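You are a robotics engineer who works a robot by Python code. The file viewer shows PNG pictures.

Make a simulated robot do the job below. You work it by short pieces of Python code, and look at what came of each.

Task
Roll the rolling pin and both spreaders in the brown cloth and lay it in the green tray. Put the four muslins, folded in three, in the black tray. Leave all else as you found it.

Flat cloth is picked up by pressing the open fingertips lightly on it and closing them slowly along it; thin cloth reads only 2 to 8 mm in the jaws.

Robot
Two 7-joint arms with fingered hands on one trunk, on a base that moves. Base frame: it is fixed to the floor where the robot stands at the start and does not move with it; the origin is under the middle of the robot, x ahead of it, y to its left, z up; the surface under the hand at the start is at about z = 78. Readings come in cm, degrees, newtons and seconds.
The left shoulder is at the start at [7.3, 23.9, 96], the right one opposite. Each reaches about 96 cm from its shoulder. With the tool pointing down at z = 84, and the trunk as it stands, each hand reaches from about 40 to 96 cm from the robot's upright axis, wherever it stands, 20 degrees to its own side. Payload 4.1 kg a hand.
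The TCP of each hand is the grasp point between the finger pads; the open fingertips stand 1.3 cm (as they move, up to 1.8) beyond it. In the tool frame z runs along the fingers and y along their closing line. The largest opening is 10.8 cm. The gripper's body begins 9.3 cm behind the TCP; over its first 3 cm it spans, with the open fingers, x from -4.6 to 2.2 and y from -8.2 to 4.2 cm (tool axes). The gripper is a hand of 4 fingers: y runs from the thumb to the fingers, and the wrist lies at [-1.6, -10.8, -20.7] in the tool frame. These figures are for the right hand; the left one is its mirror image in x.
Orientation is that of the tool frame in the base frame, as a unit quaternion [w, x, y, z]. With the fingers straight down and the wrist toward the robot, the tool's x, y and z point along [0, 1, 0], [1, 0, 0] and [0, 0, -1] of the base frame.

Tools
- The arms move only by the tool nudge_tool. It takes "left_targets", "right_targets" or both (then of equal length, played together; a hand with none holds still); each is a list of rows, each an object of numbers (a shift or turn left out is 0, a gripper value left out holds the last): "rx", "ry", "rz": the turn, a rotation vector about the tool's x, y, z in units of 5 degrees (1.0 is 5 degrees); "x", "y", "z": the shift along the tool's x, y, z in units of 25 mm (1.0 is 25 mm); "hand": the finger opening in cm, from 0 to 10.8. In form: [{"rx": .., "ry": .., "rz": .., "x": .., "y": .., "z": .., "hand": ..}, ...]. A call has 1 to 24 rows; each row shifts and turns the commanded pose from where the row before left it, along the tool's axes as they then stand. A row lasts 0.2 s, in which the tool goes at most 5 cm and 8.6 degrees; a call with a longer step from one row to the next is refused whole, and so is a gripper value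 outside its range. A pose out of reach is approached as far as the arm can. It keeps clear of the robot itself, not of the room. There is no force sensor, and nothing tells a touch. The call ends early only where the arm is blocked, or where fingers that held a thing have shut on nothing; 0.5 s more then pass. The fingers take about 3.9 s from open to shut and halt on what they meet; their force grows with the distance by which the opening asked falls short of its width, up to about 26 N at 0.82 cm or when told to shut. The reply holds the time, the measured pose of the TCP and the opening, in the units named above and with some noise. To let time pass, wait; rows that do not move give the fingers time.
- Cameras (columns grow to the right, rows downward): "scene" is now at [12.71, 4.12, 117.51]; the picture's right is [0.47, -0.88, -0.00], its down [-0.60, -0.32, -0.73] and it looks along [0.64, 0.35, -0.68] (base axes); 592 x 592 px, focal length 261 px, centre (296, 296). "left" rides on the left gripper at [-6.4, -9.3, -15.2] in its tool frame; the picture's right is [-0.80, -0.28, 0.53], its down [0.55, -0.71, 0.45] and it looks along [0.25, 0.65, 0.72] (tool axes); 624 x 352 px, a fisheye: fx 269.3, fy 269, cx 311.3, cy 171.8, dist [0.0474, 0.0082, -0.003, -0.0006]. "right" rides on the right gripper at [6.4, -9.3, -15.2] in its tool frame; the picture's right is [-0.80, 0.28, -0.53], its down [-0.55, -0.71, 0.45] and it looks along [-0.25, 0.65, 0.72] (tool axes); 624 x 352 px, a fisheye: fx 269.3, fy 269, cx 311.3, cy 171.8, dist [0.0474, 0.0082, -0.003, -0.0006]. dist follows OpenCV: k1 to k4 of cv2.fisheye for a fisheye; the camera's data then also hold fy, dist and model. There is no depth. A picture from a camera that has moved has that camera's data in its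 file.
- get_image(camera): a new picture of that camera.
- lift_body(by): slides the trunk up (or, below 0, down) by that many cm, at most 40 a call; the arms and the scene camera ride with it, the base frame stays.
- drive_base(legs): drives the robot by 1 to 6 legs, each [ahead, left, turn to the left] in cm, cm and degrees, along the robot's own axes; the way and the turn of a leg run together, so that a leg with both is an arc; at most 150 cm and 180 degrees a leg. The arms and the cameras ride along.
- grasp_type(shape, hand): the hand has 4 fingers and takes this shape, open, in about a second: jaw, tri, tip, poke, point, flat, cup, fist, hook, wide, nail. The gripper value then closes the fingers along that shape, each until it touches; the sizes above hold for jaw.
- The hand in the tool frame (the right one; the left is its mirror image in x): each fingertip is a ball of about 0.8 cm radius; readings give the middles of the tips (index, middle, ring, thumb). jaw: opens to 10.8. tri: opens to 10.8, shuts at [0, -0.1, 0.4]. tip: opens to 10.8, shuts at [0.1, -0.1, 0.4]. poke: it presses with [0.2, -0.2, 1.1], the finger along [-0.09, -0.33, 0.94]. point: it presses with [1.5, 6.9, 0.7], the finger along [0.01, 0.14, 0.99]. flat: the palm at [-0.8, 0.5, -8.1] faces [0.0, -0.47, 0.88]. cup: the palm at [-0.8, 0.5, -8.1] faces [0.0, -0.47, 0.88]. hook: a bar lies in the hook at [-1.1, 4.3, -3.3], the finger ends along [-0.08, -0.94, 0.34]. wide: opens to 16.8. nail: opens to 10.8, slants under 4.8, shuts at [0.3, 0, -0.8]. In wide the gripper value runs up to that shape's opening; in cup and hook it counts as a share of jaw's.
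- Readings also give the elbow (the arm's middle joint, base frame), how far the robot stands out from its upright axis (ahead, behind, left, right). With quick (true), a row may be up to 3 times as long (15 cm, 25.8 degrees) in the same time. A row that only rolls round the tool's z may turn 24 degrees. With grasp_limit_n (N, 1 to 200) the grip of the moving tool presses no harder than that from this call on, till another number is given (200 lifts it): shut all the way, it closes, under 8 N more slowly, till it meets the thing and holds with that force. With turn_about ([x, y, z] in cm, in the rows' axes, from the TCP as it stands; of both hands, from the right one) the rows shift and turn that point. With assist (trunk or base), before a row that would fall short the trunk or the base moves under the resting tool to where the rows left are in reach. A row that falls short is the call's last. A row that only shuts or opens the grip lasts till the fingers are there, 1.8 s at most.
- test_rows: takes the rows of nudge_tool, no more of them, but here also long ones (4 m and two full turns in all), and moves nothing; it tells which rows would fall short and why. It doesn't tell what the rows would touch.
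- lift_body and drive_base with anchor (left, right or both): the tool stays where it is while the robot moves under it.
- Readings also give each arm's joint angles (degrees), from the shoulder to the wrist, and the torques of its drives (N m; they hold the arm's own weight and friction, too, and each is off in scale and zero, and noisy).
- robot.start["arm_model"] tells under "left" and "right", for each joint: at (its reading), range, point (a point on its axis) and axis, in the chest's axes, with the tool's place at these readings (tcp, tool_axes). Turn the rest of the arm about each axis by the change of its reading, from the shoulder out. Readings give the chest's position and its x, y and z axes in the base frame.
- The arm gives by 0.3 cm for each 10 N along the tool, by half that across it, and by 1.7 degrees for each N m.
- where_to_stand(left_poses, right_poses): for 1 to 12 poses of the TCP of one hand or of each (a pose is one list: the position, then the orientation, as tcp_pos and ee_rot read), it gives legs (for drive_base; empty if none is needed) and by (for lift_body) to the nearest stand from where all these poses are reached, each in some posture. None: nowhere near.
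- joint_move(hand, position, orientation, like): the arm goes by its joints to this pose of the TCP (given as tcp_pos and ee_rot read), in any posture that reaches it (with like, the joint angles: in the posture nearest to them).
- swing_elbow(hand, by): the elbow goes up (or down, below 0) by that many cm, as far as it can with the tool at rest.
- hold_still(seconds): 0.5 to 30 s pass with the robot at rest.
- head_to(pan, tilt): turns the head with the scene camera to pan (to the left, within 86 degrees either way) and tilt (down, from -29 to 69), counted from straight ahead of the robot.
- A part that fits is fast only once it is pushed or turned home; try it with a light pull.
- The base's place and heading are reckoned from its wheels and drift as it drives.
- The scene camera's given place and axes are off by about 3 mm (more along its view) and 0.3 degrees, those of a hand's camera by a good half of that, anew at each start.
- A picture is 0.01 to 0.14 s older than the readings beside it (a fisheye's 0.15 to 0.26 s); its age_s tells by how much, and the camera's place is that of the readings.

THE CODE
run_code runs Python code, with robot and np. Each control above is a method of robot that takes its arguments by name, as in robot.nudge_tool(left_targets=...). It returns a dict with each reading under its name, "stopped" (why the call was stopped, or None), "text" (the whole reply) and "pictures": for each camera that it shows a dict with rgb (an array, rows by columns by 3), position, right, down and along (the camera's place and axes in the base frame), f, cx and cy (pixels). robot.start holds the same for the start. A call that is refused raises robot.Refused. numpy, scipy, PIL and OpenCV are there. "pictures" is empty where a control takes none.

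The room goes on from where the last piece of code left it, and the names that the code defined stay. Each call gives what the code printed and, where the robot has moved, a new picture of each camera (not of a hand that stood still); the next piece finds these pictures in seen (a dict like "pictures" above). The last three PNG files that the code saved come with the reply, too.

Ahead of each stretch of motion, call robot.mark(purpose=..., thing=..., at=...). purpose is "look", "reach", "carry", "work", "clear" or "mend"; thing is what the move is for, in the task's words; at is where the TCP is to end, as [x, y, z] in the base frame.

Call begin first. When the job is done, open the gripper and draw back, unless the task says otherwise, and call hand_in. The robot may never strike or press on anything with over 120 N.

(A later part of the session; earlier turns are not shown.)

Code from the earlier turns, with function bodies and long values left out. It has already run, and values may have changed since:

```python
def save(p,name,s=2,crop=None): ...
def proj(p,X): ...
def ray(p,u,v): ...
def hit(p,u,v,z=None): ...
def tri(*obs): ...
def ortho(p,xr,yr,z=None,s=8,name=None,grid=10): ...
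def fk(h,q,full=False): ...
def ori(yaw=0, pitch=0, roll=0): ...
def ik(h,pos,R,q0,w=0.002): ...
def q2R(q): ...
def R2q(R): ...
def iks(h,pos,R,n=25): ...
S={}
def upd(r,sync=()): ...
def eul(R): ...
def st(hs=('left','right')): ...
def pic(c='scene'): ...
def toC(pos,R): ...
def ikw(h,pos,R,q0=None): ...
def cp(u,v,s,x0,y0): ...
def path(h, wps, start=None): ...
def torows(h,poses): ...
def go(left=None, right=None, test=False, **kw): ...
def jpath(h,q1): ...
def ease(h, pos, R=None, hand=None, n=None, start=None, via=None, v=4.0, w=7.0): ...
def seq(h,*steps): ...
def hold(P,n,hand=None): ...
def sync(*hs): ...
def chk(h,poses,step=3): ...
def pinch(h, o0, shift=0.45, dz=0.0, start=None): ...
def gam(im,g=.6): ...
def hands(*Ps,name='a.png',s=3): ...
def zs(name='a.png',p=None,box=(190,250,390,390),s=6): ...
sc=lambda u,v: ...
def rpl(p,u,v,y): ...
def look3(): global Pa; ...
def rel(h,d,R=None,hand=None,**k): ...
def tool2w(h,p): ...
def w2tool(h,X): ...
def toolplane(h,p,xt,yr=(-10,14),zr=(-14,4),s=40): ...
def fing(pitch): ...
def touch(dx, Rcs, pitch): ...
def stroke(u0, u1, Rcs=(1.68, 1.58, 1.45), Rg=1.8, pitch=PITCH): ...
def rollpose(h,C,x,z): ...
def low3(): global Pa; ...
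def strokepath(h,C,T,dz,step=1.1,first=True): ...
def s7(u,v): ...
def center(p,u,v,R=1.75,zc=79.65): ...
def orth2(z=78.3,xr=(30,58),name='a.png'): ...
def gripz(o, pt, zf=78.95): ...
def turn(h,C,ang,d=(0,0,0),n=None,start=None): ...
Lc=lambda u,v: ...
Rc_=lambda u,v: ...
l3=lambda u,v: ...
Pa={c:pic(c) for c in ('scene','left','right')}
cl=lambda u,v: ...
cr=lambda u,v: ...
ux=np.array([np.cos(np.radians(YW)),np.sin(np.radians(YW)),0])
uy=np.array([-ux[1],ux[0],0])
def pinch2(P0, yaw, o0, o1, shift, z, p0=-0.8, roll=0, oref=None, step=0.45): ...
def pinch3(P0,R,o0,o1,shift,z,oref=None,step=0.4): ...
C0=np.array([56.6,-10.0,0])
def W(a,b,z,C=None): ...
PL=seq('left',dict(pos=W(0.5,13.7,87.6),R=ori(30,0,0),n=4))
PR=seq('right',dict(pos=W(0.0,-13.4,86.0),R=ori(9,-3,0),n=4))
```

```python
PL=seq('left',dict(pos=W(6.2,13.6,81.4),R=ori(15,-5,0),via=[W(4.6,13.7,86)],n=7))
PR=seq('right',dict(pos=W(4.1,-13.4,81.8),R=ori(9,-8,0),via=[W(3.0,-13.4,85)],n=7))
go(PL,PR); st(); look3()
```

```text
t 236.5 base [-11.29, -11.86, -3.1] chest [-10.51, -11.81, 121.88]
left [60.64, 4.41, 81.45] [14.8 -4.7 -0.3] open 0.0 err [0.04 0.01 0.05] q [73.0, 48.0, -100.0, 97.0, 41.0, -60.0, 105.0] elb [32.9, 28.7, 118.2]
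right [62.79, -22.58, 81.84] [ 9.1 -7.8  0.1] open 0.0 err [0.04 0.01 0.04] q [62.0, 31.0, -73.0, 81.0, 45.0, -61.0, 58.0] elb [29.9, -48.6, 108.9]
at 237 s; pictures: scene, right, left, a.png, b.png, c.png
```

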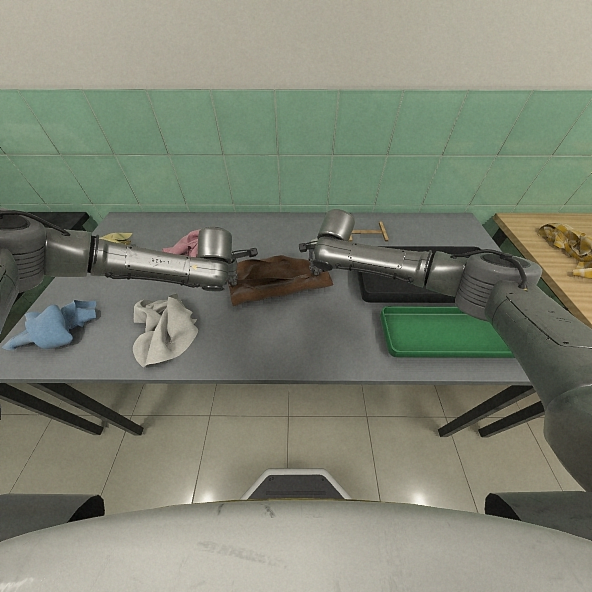

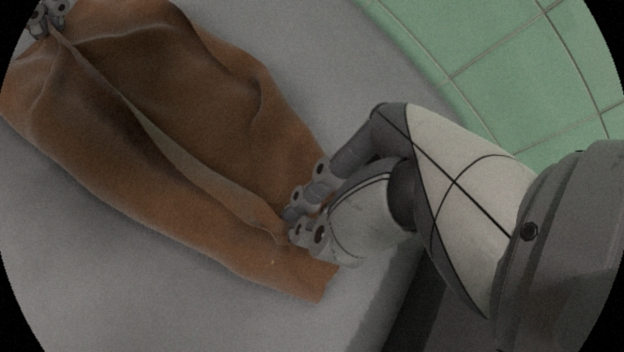

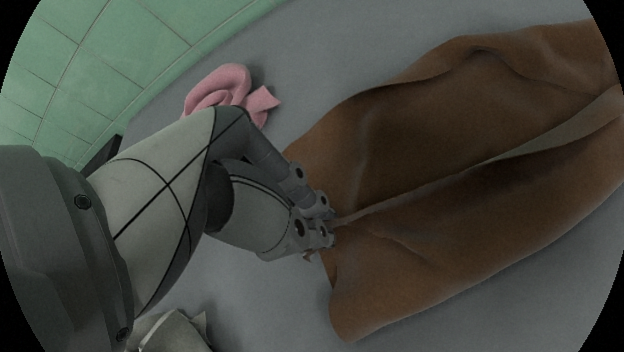

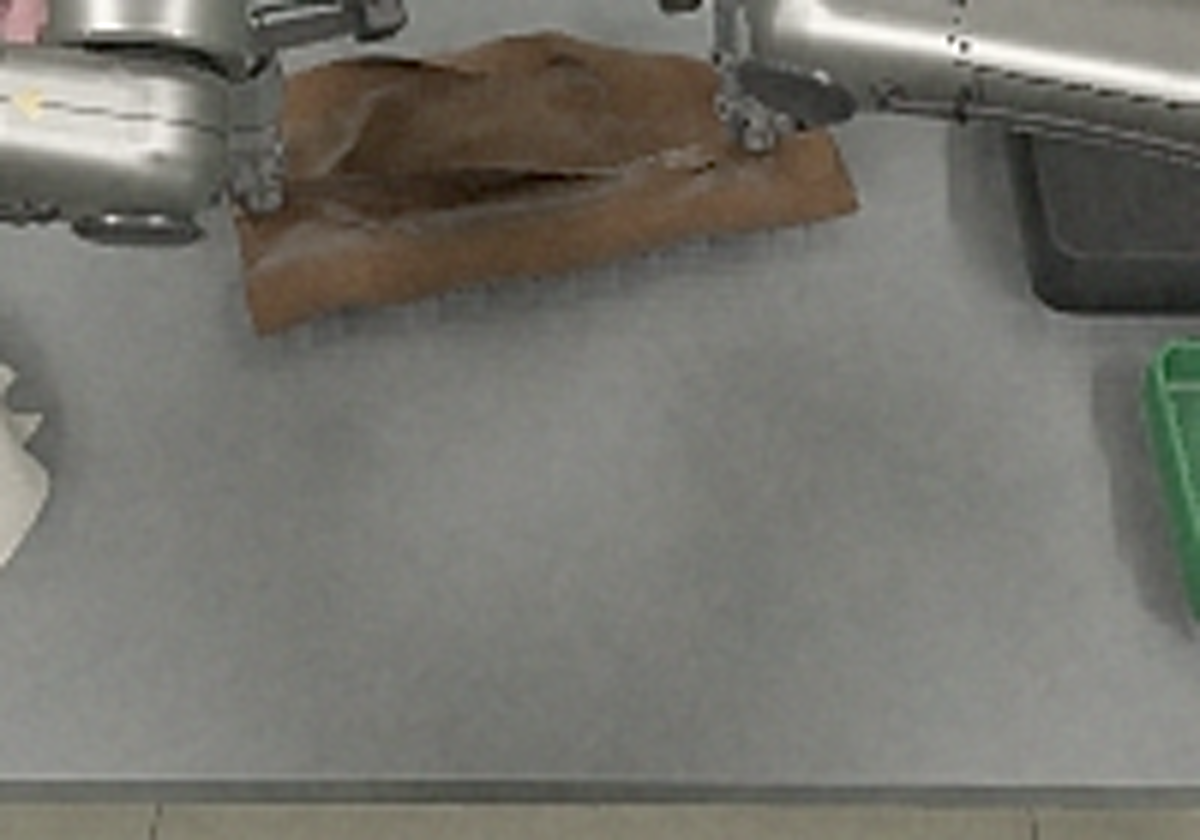

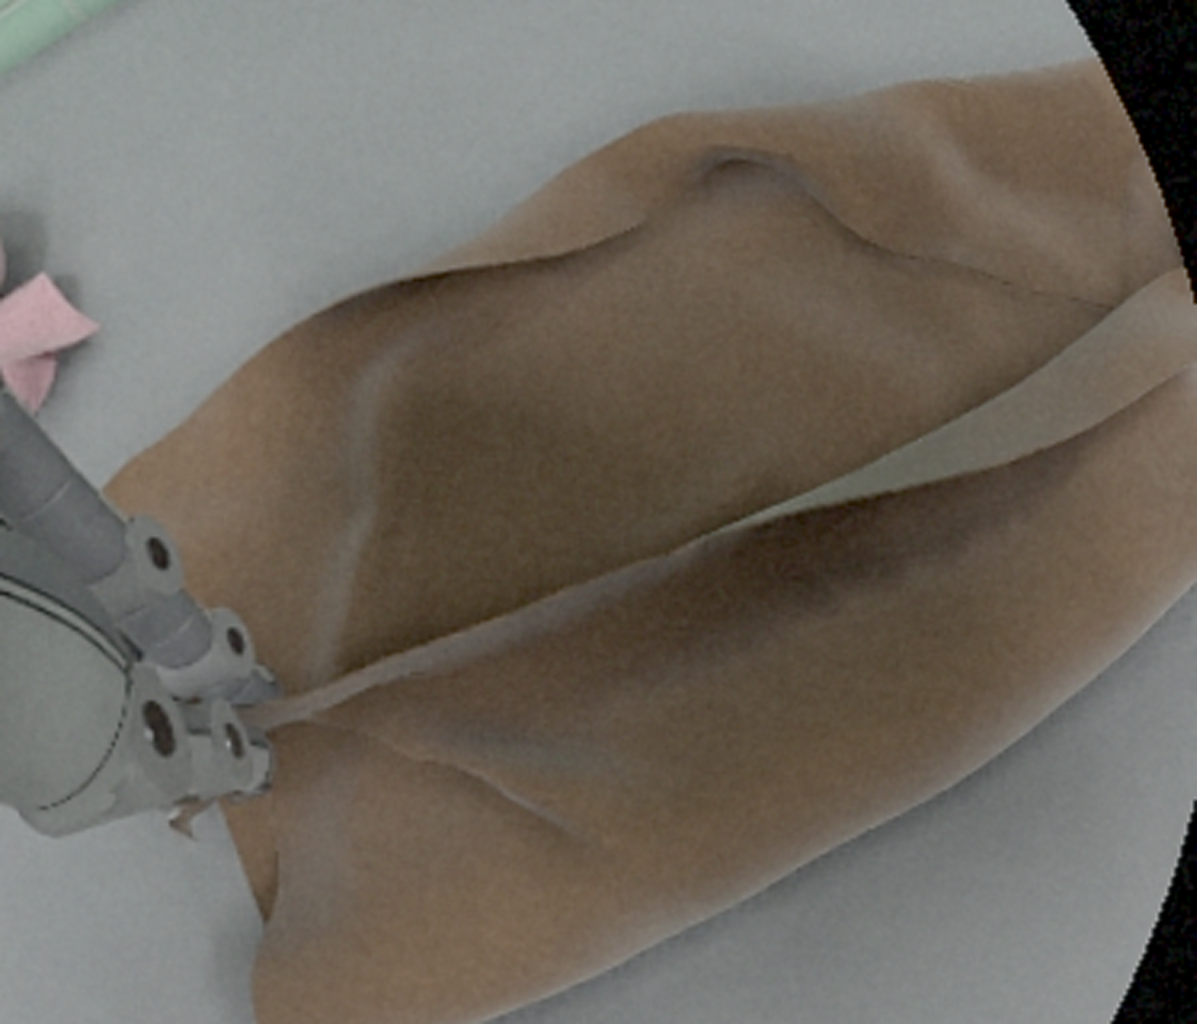

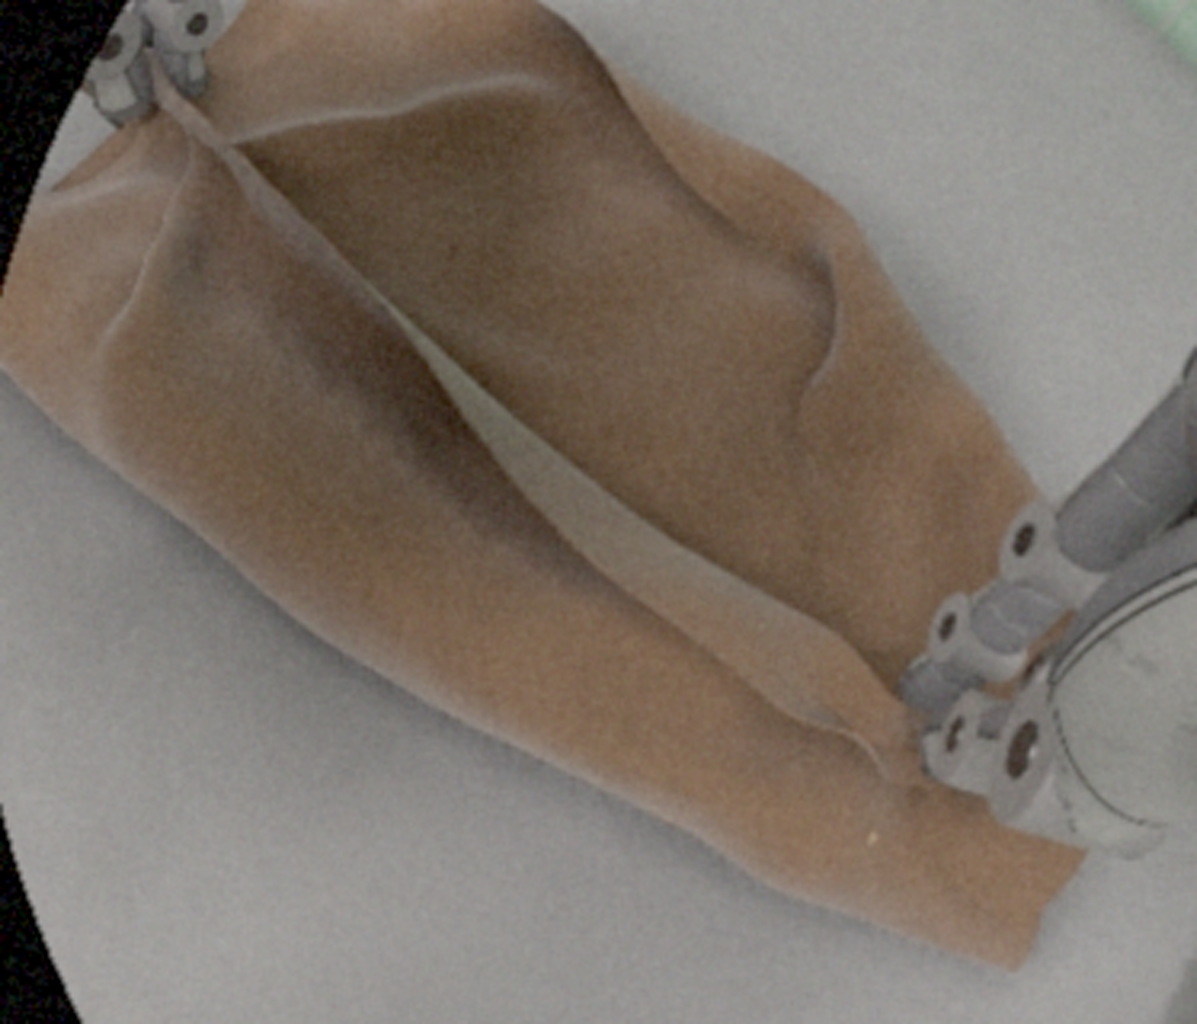

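```python
PL=seq('left',dict(pos=W(7.4,13.3,80.3),n=3),dict(pos=W(8.4,13.3,80.2),hand=2.4,n=3),dict(pos=W(10.5,13.5,80.6),hand=2.6,n=2))
PR=seq('right',dict(pos=W(4.7,-13.4,80.9),n=3),dict(pos=W(5.7,-13.4,80.7),hand=2.4,n=3),dict(pos=W(7.8,-13.4,81.0),hand=2.6,n=2))
go(PL,PR)
robot.mark(purpose='reach',thing='brown cloth',at=[69,4,85])
PL=seq('left',dict(pos=(67.5,6,86),R=ori(5,0,0),hand=4,via=[W(10.5,13.5,85)],n=5))
PR=seq('right',dict(pos=(67,-22,86),R=ori(5,0,0),hand=4,via=[W(7.8,-13.4,85)],n=5))
go(PL,PR); st(); look3(); orth2(z=78.6,xr=(50,78),name='c.png')
```

```text
t 240.9 base [-11.3, -11.86, -3.1] chest [-10.47, -11.79, 121.99]
left [67.55, 6.01, 86.12] [ 4.8  0.2 -0.1] open 3.74 err [0.05 0.01 0.12] q [77.0, 49.0, -101.0, 88.0, 43.0, -48.0, 92.0] elb [33.4, 28.4, 120.9]
right [67.04, -22.04, 86.03] [ 5.2 -0.1 -0.1] open 3.93 err [ 0.04 -0.04  0.03] q [64.0, 30.0, -72.0, 78.0, 38.0, -60.0, 63.0] elb [30.7, -47.6, 110.0]
at 241 s; pictures: scene, right, left, a.png, b.png, c.png
```

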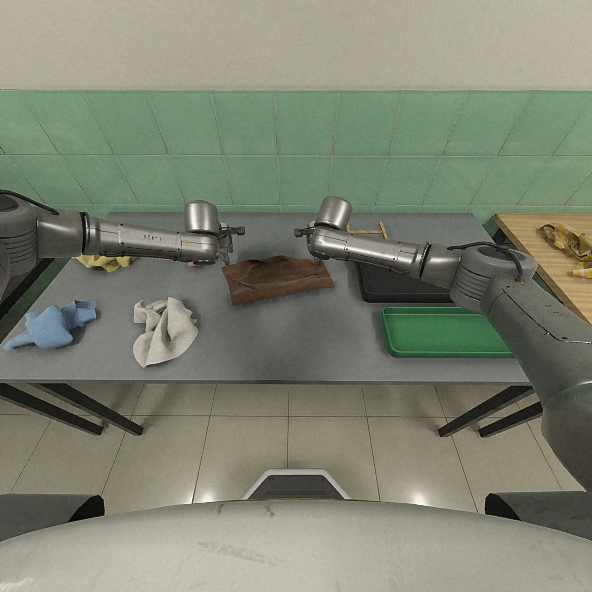

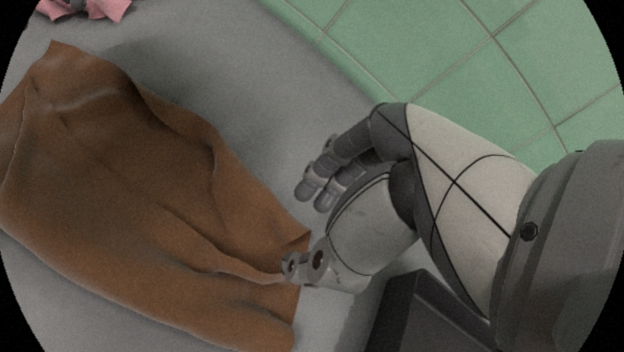

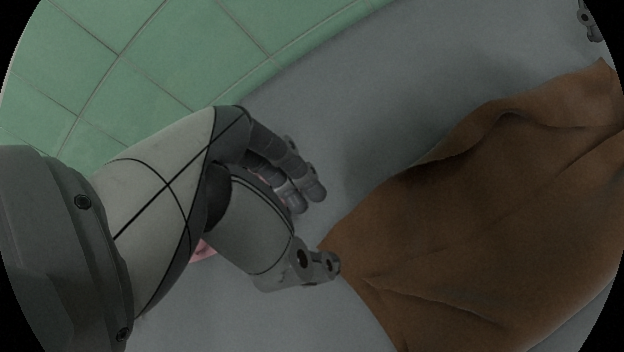

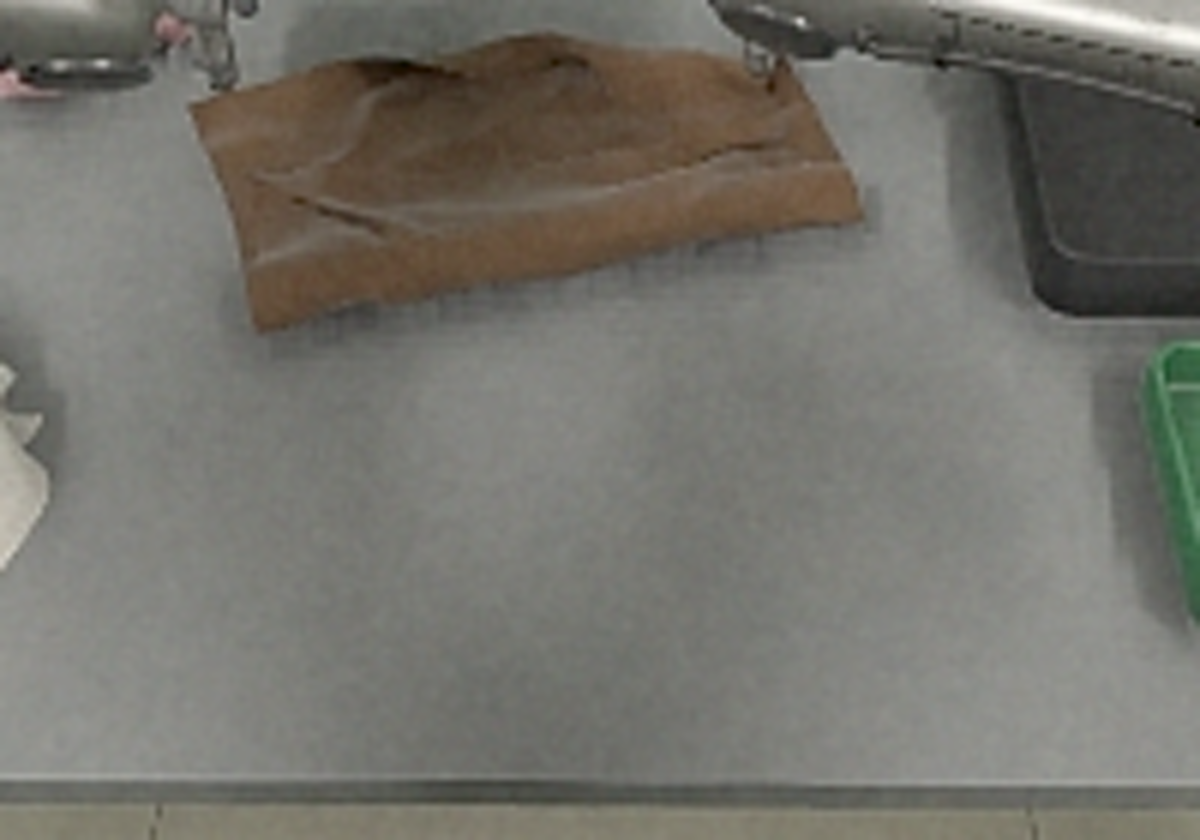

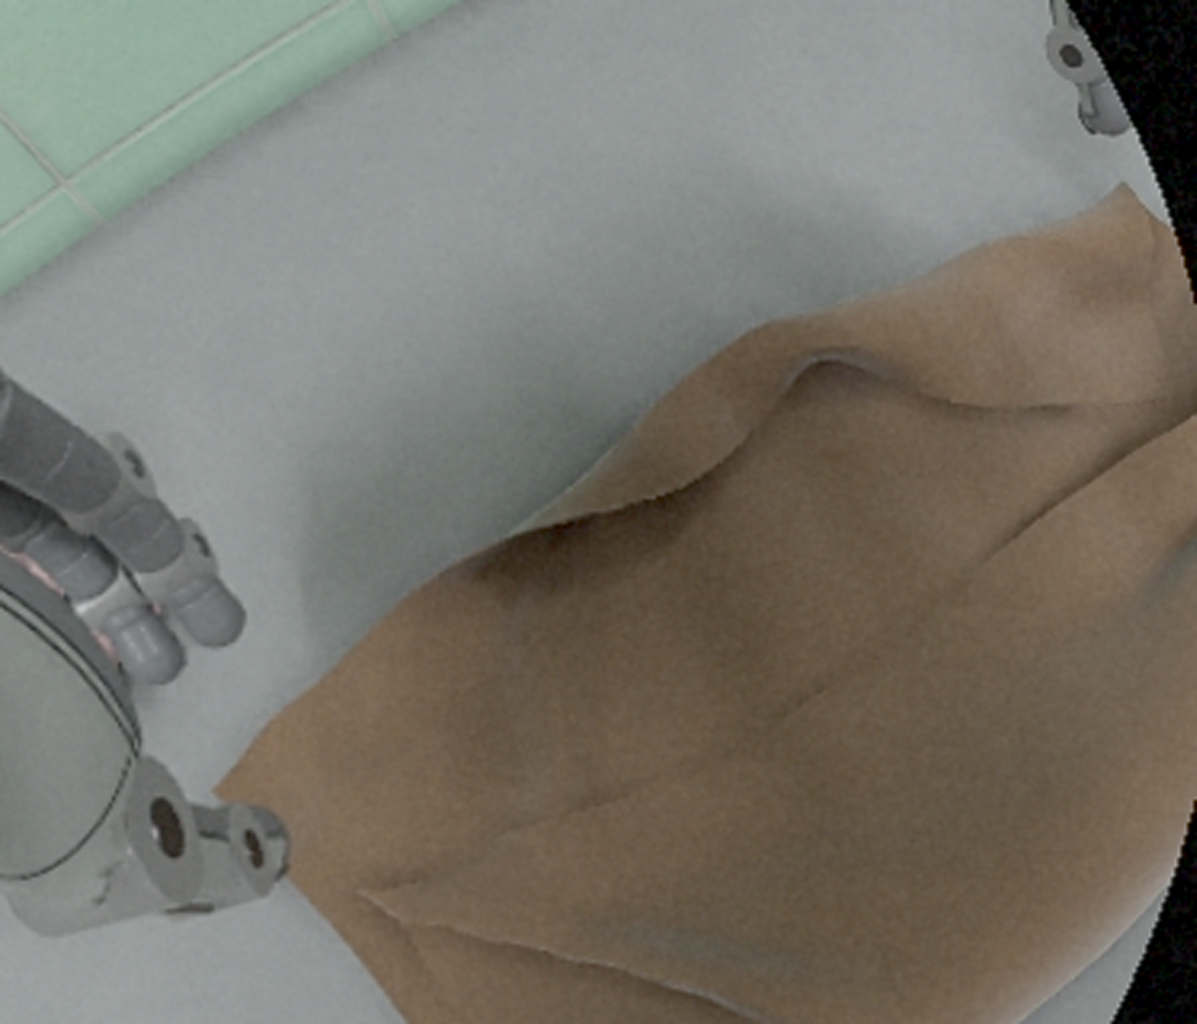

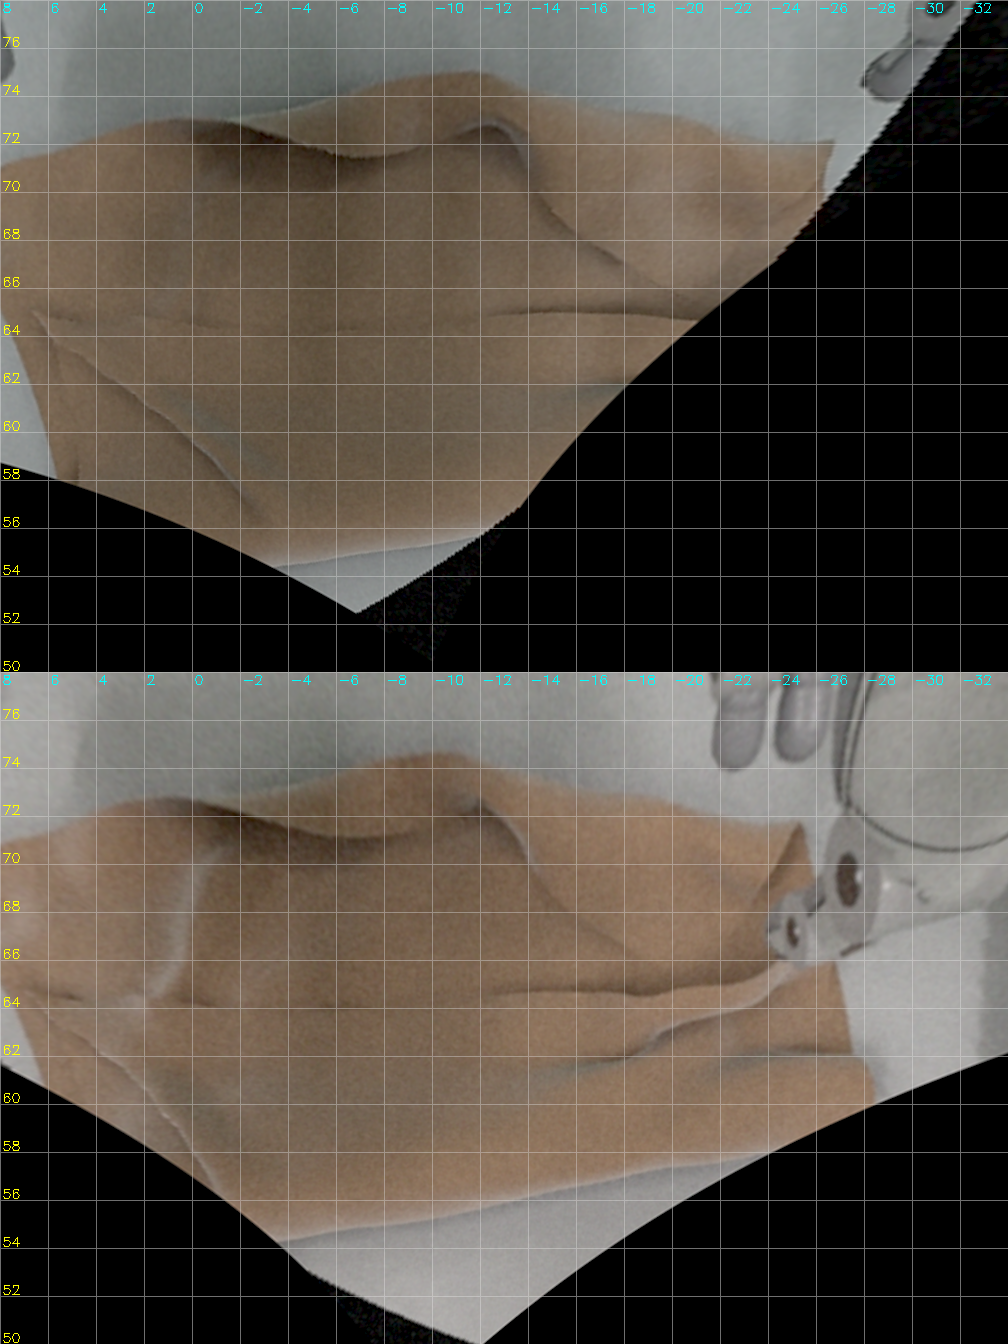

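```python
save(gam(Pa['right']['rgb'],.6),'a.png',7,(150,130,330,320))
save(gam(Pa['right']['rgb'],.6),'b.png',7,(10,20,200,170))
save(gam(Pa['left']['rgb'],.6),'c.png',7,(450,40,624,190))
```

```text
at 241 s; pictures: a.png, b.png, c.png
```

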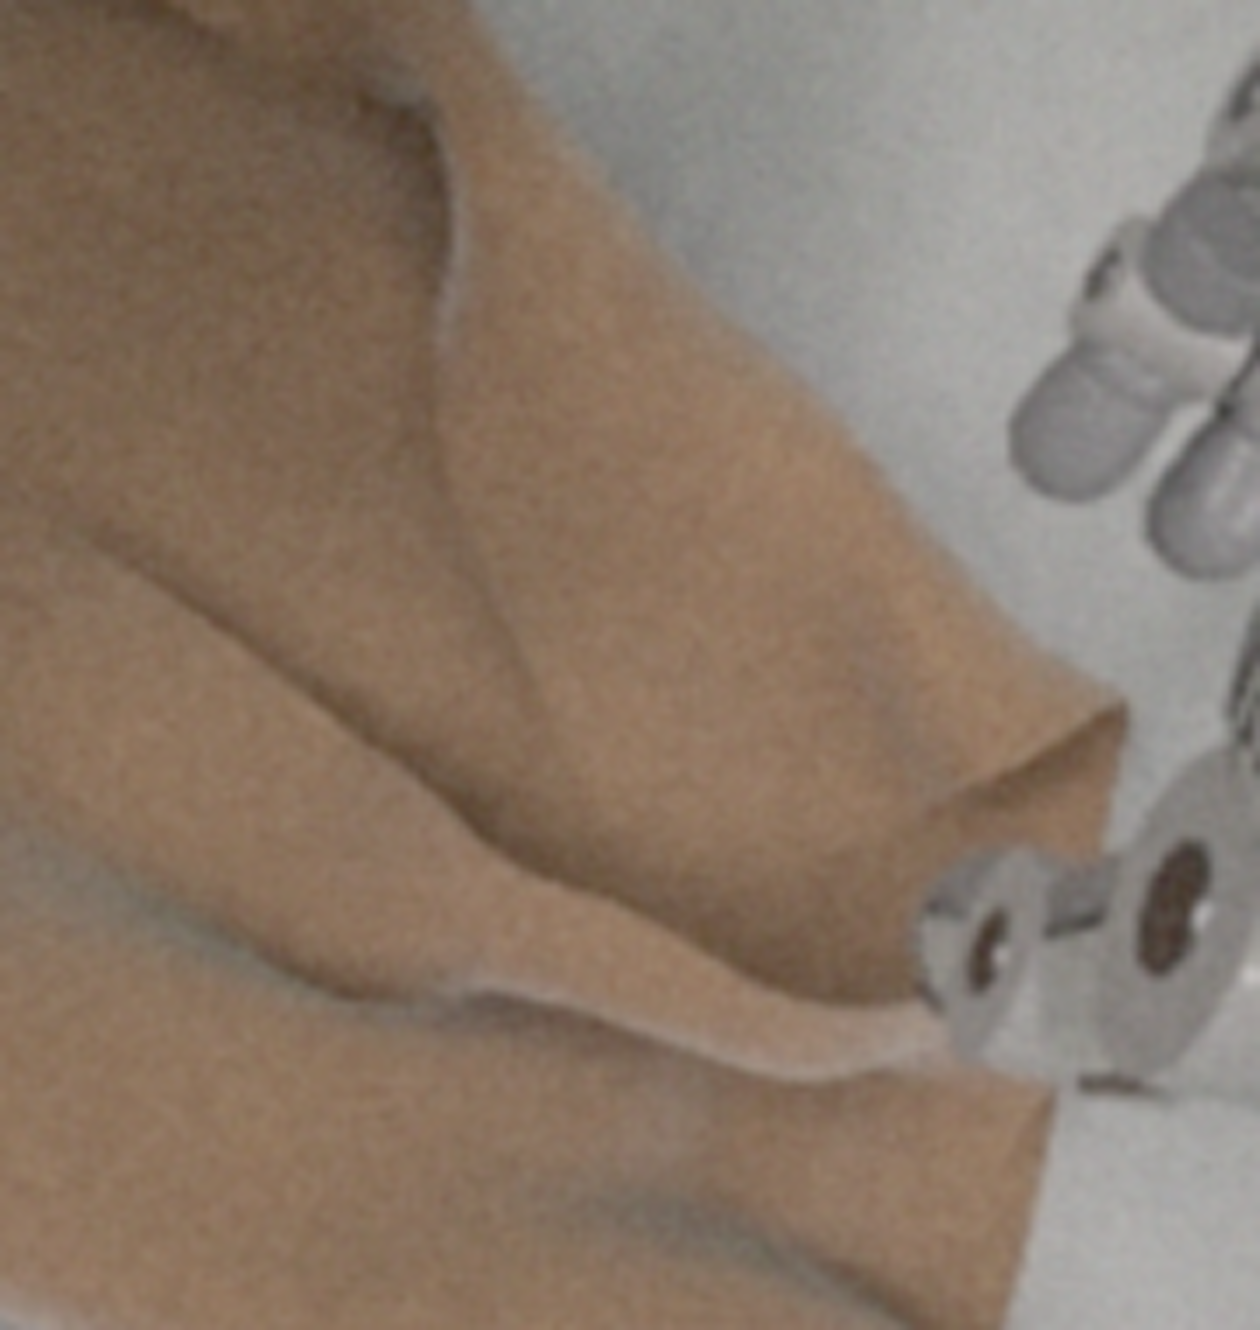

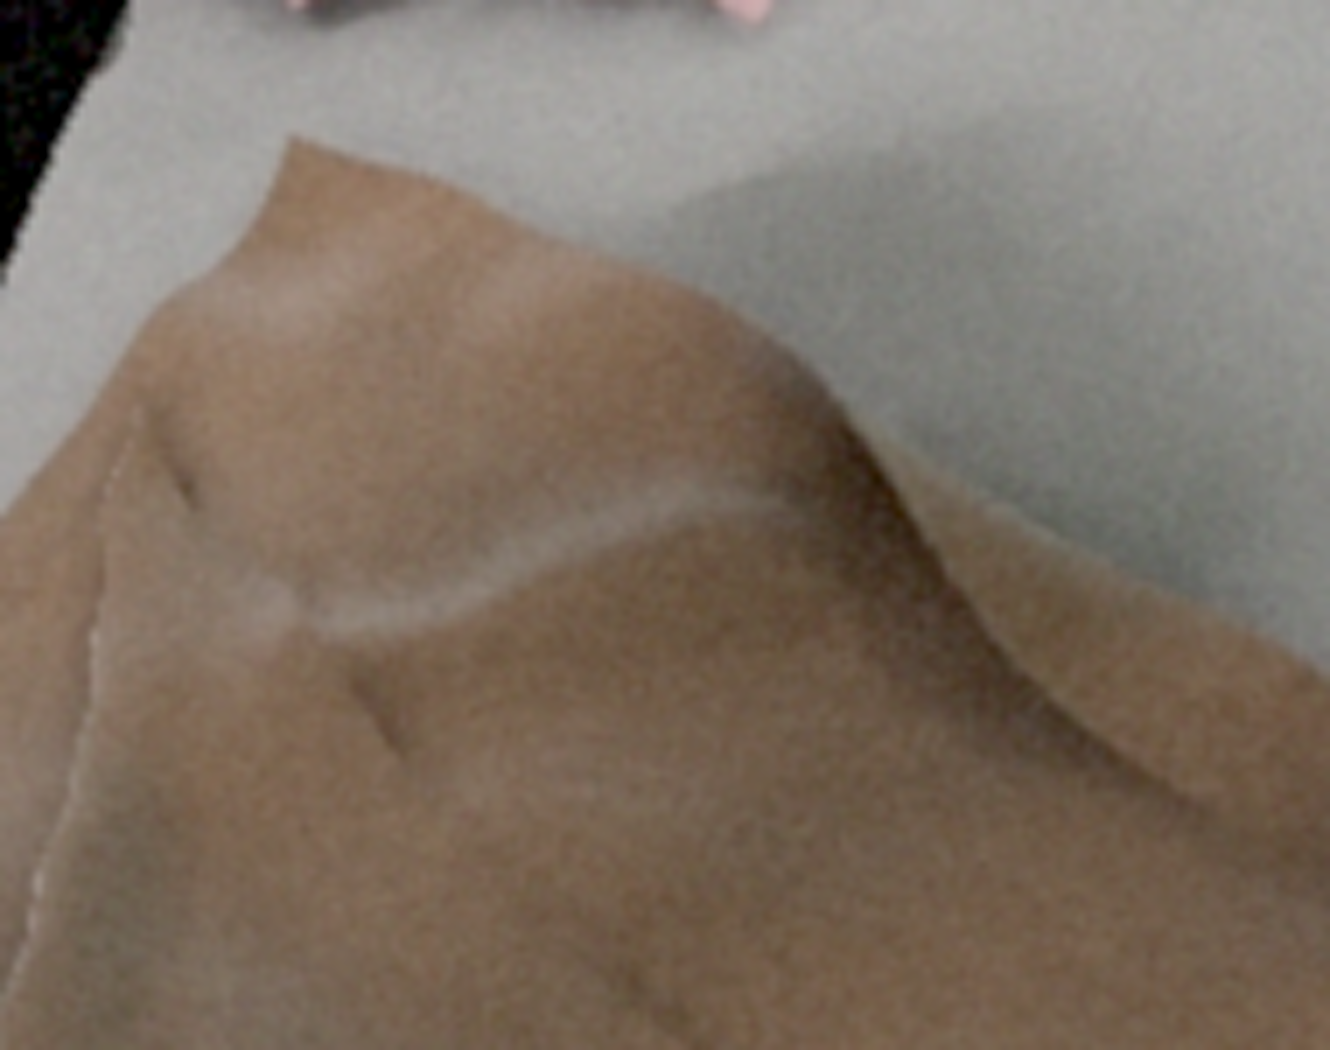

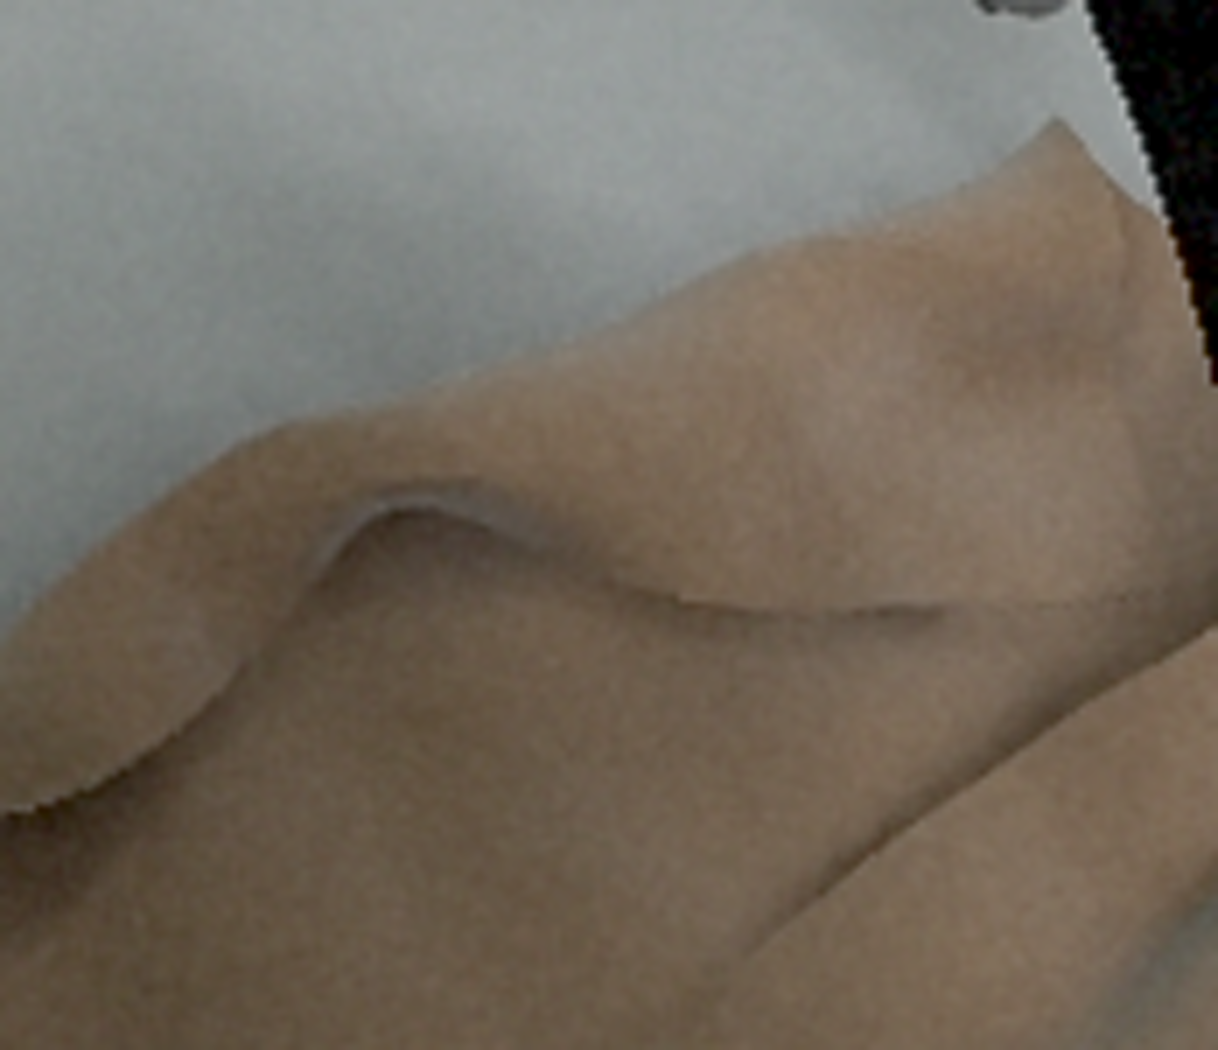

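```python
L,Rr,Sc=Pa['left'],Pa['right'],Pa['scene']
def curve3(pA,ptsA,pB,ptsB,zr=(77.5,88)):
    B=np.array(ptsB,float); B=np.vstack([np.linspace(a,b,40) for a,b in zip(B,B[1:])]); out=[]
    for u,v in ptsA:
        zs_=np.linspace(*zr,211); X=np.array([hit(pA,u,v,z) for z in zs_]); q=proj(pB,X)
        d=np.linalg.norm(q[:,None]-B[None],axis=2).min(1); i=d.argmin(); out.append(np.r_[X[i],d[i]])
    return np.array(out).round(2)
ra=lambda u,v: cp(u,v,7,150,130); rb=lambda u,v: cp(u,v,7,10,20); lc=lambda u,v: cp(u,v,7,450,40)
print('peak',tri((Rr,*ra(1122,705)),(L,*lc(1058,118))),tri((Rr,*ra(1122,705)),(L,*lc(1058,118)),(Sc,*sc(790,58))))
print('FL',tri((Rr,*rb(293,135)),(L,*cl(216,792)),(Sc,*sc(190,105))))
print('arch',tri((Rr,*ra(430,115)),(L,*lc(405,505)),(Sc,*sc(570,60))))
eS=[sc(*p) for p in ((190,105),(240,90),(290,76),(330,62),(370,56),(420,64),(460,74))]
print(curve3(L,[cl(*p) for p in ((275,715),(340,660),(400,600),(460,565),(520,535),(600,512),(680,488))],Sc,eS))
fS=[sc(*p) for p in ((430,58),(480,44),(540,31),(600,44),(680,52),(740,58),(790,58))]
print(curve3(L,[cl(*p) for p in ((600,460),(680,380),(770,322),(880,292),(990,243),(1060,222))],Sc,fS))
print('side edge',curve3(Rr,[ra(*p) for p in ((1060,740),(1000,775),(930,810))],L,[lc(*p) for p in ((1058,118),(1105,180),(1130,240),(1125,330),(1135,450),(1150,580))]))
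```

```text
peak (array([ 70.86, -24.7 ,  80.27]), [0.25, 0.25]) (array([ 71.  , -24.96,  79.79]), [0.16, 0.4, 0.27])
FL (array([69.47, 10.16, 78.86]), [0.12, 0.22, 0.12])
arch (array([ 71.91, -12.19,  79.4 ]), [0.08, 0.31, 0.38])
[[ 7.176e+01  7.790e+00  7.770e+01  4.000e-02]
 [ 7.219e+01  4.960e+00  7.820e+01  8.000e-02]
 [ 7.272e+01  2.340e+00  7.880e+01  1.000e-02]
 [ 7.241e+01  1.800e-01  7.940e+01  3.000e-02]
 [ 7.276e+01 -1.820e+00  7.865e+01  9.000e-02]
 [ 7.237e+01 -4.310e+00  7.815e+01  3.000e-02]
 [ 7.048e+01 -6.210e+00  8.035e+01  2.660e+00]]
[[ 7.383e+01 -5.180e+00  7.840e+01  2.000e-02]
 [ 7.486e+01 -8.820e+00  7.845e+01  5.000e-02]
 [ 7.566e+01 -1.298e+01  7.750e+01  7.300e-01]
 [ 7.439e+01 -1.678e+01  7.750e+01  1.100e-01]
 [ 7.369e+01 -2.145e+01  7.750e+01  5.100e-01]
 [ 7.254e+01 -2.376e+01  7.805e+01  5.000e-02]]
side edge [[ 69.46 -23.99  80.4    0.1 ]
 [ 68.78 -23.62  79.9    0.12]
 [ 68.24 -23.28  78.95   0.11]]
at 241 s; pictures: none, as the robot has not moved
```

```python
def thumb_off(h,o): return np.array([(0.1-0.075*o)*(1 if h=='right' else -1),-(0.87+0.485*o),0.3])
def fing_off(h,o): return np.array([0,0.78+0.495*o,0.42])
def by_thumb(h,T,R,o): return np.array(T,float)-R@thumb_off(h,o)
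def by_fing(h,T,R,o): return np.array(T,float)-R@fing_off(h,o)
robot.mark(purpose='reach',thing='brown cloth',at=[73,-21.5,79.8])
RRr=ori(35,5,0); o=6.5
PR=seq('right',dict(pos=by_thumb('right',(67.7,-25.4,81.5),RRr,o),R=RRr,hand=o,n=6),dict(pos=by_thumb('right',(67.9,-25.3,79.15),RRr,o),n=2))
PL=seq('left',dict(pos=(72.5,1.6,83),R=ori(5,-2,0),hand=3.2,n=6))
go(PL,PR,grasp_limit_n=4); st(); print(S['right_fingertips']); look3()
save(gam(Pa['right']['rgb'],.6),'a.png',6,(200,150,400,330))
```

```text
t 243.5 base [-11.29, -11.86, -3.1] chest [-10.43, -11.84, 121.91]
left [72.55, 1.52, 83.12] [ 5.2 -1.8 -0.1] open 3.25 err [ 0.05 -0.08  0.12] q [77.0, 36.0, -101.0, 69.0, 54.0, -45.0, 83.0] elb [36.0, 20.6, 117.8]
right [70.99, -22.77, 79.82] [34.9  5.1 -0.1] open 6.37 err [ 0.05 -0.07  0.02] q [66.0, 27.0, -78.0, 59.0, 67.0, -30.0, 14.0] elb [31.3, -45.5, 109.8]
[[0.87, 4.02, 0.46], [-1.03, 3.98, 0.34], [-2.74, 4.11, -0.01], [-0.42, -4.02, 0.24]]
at 244 s; pictures: scene, right, left, b.png, c.png, a.png
```

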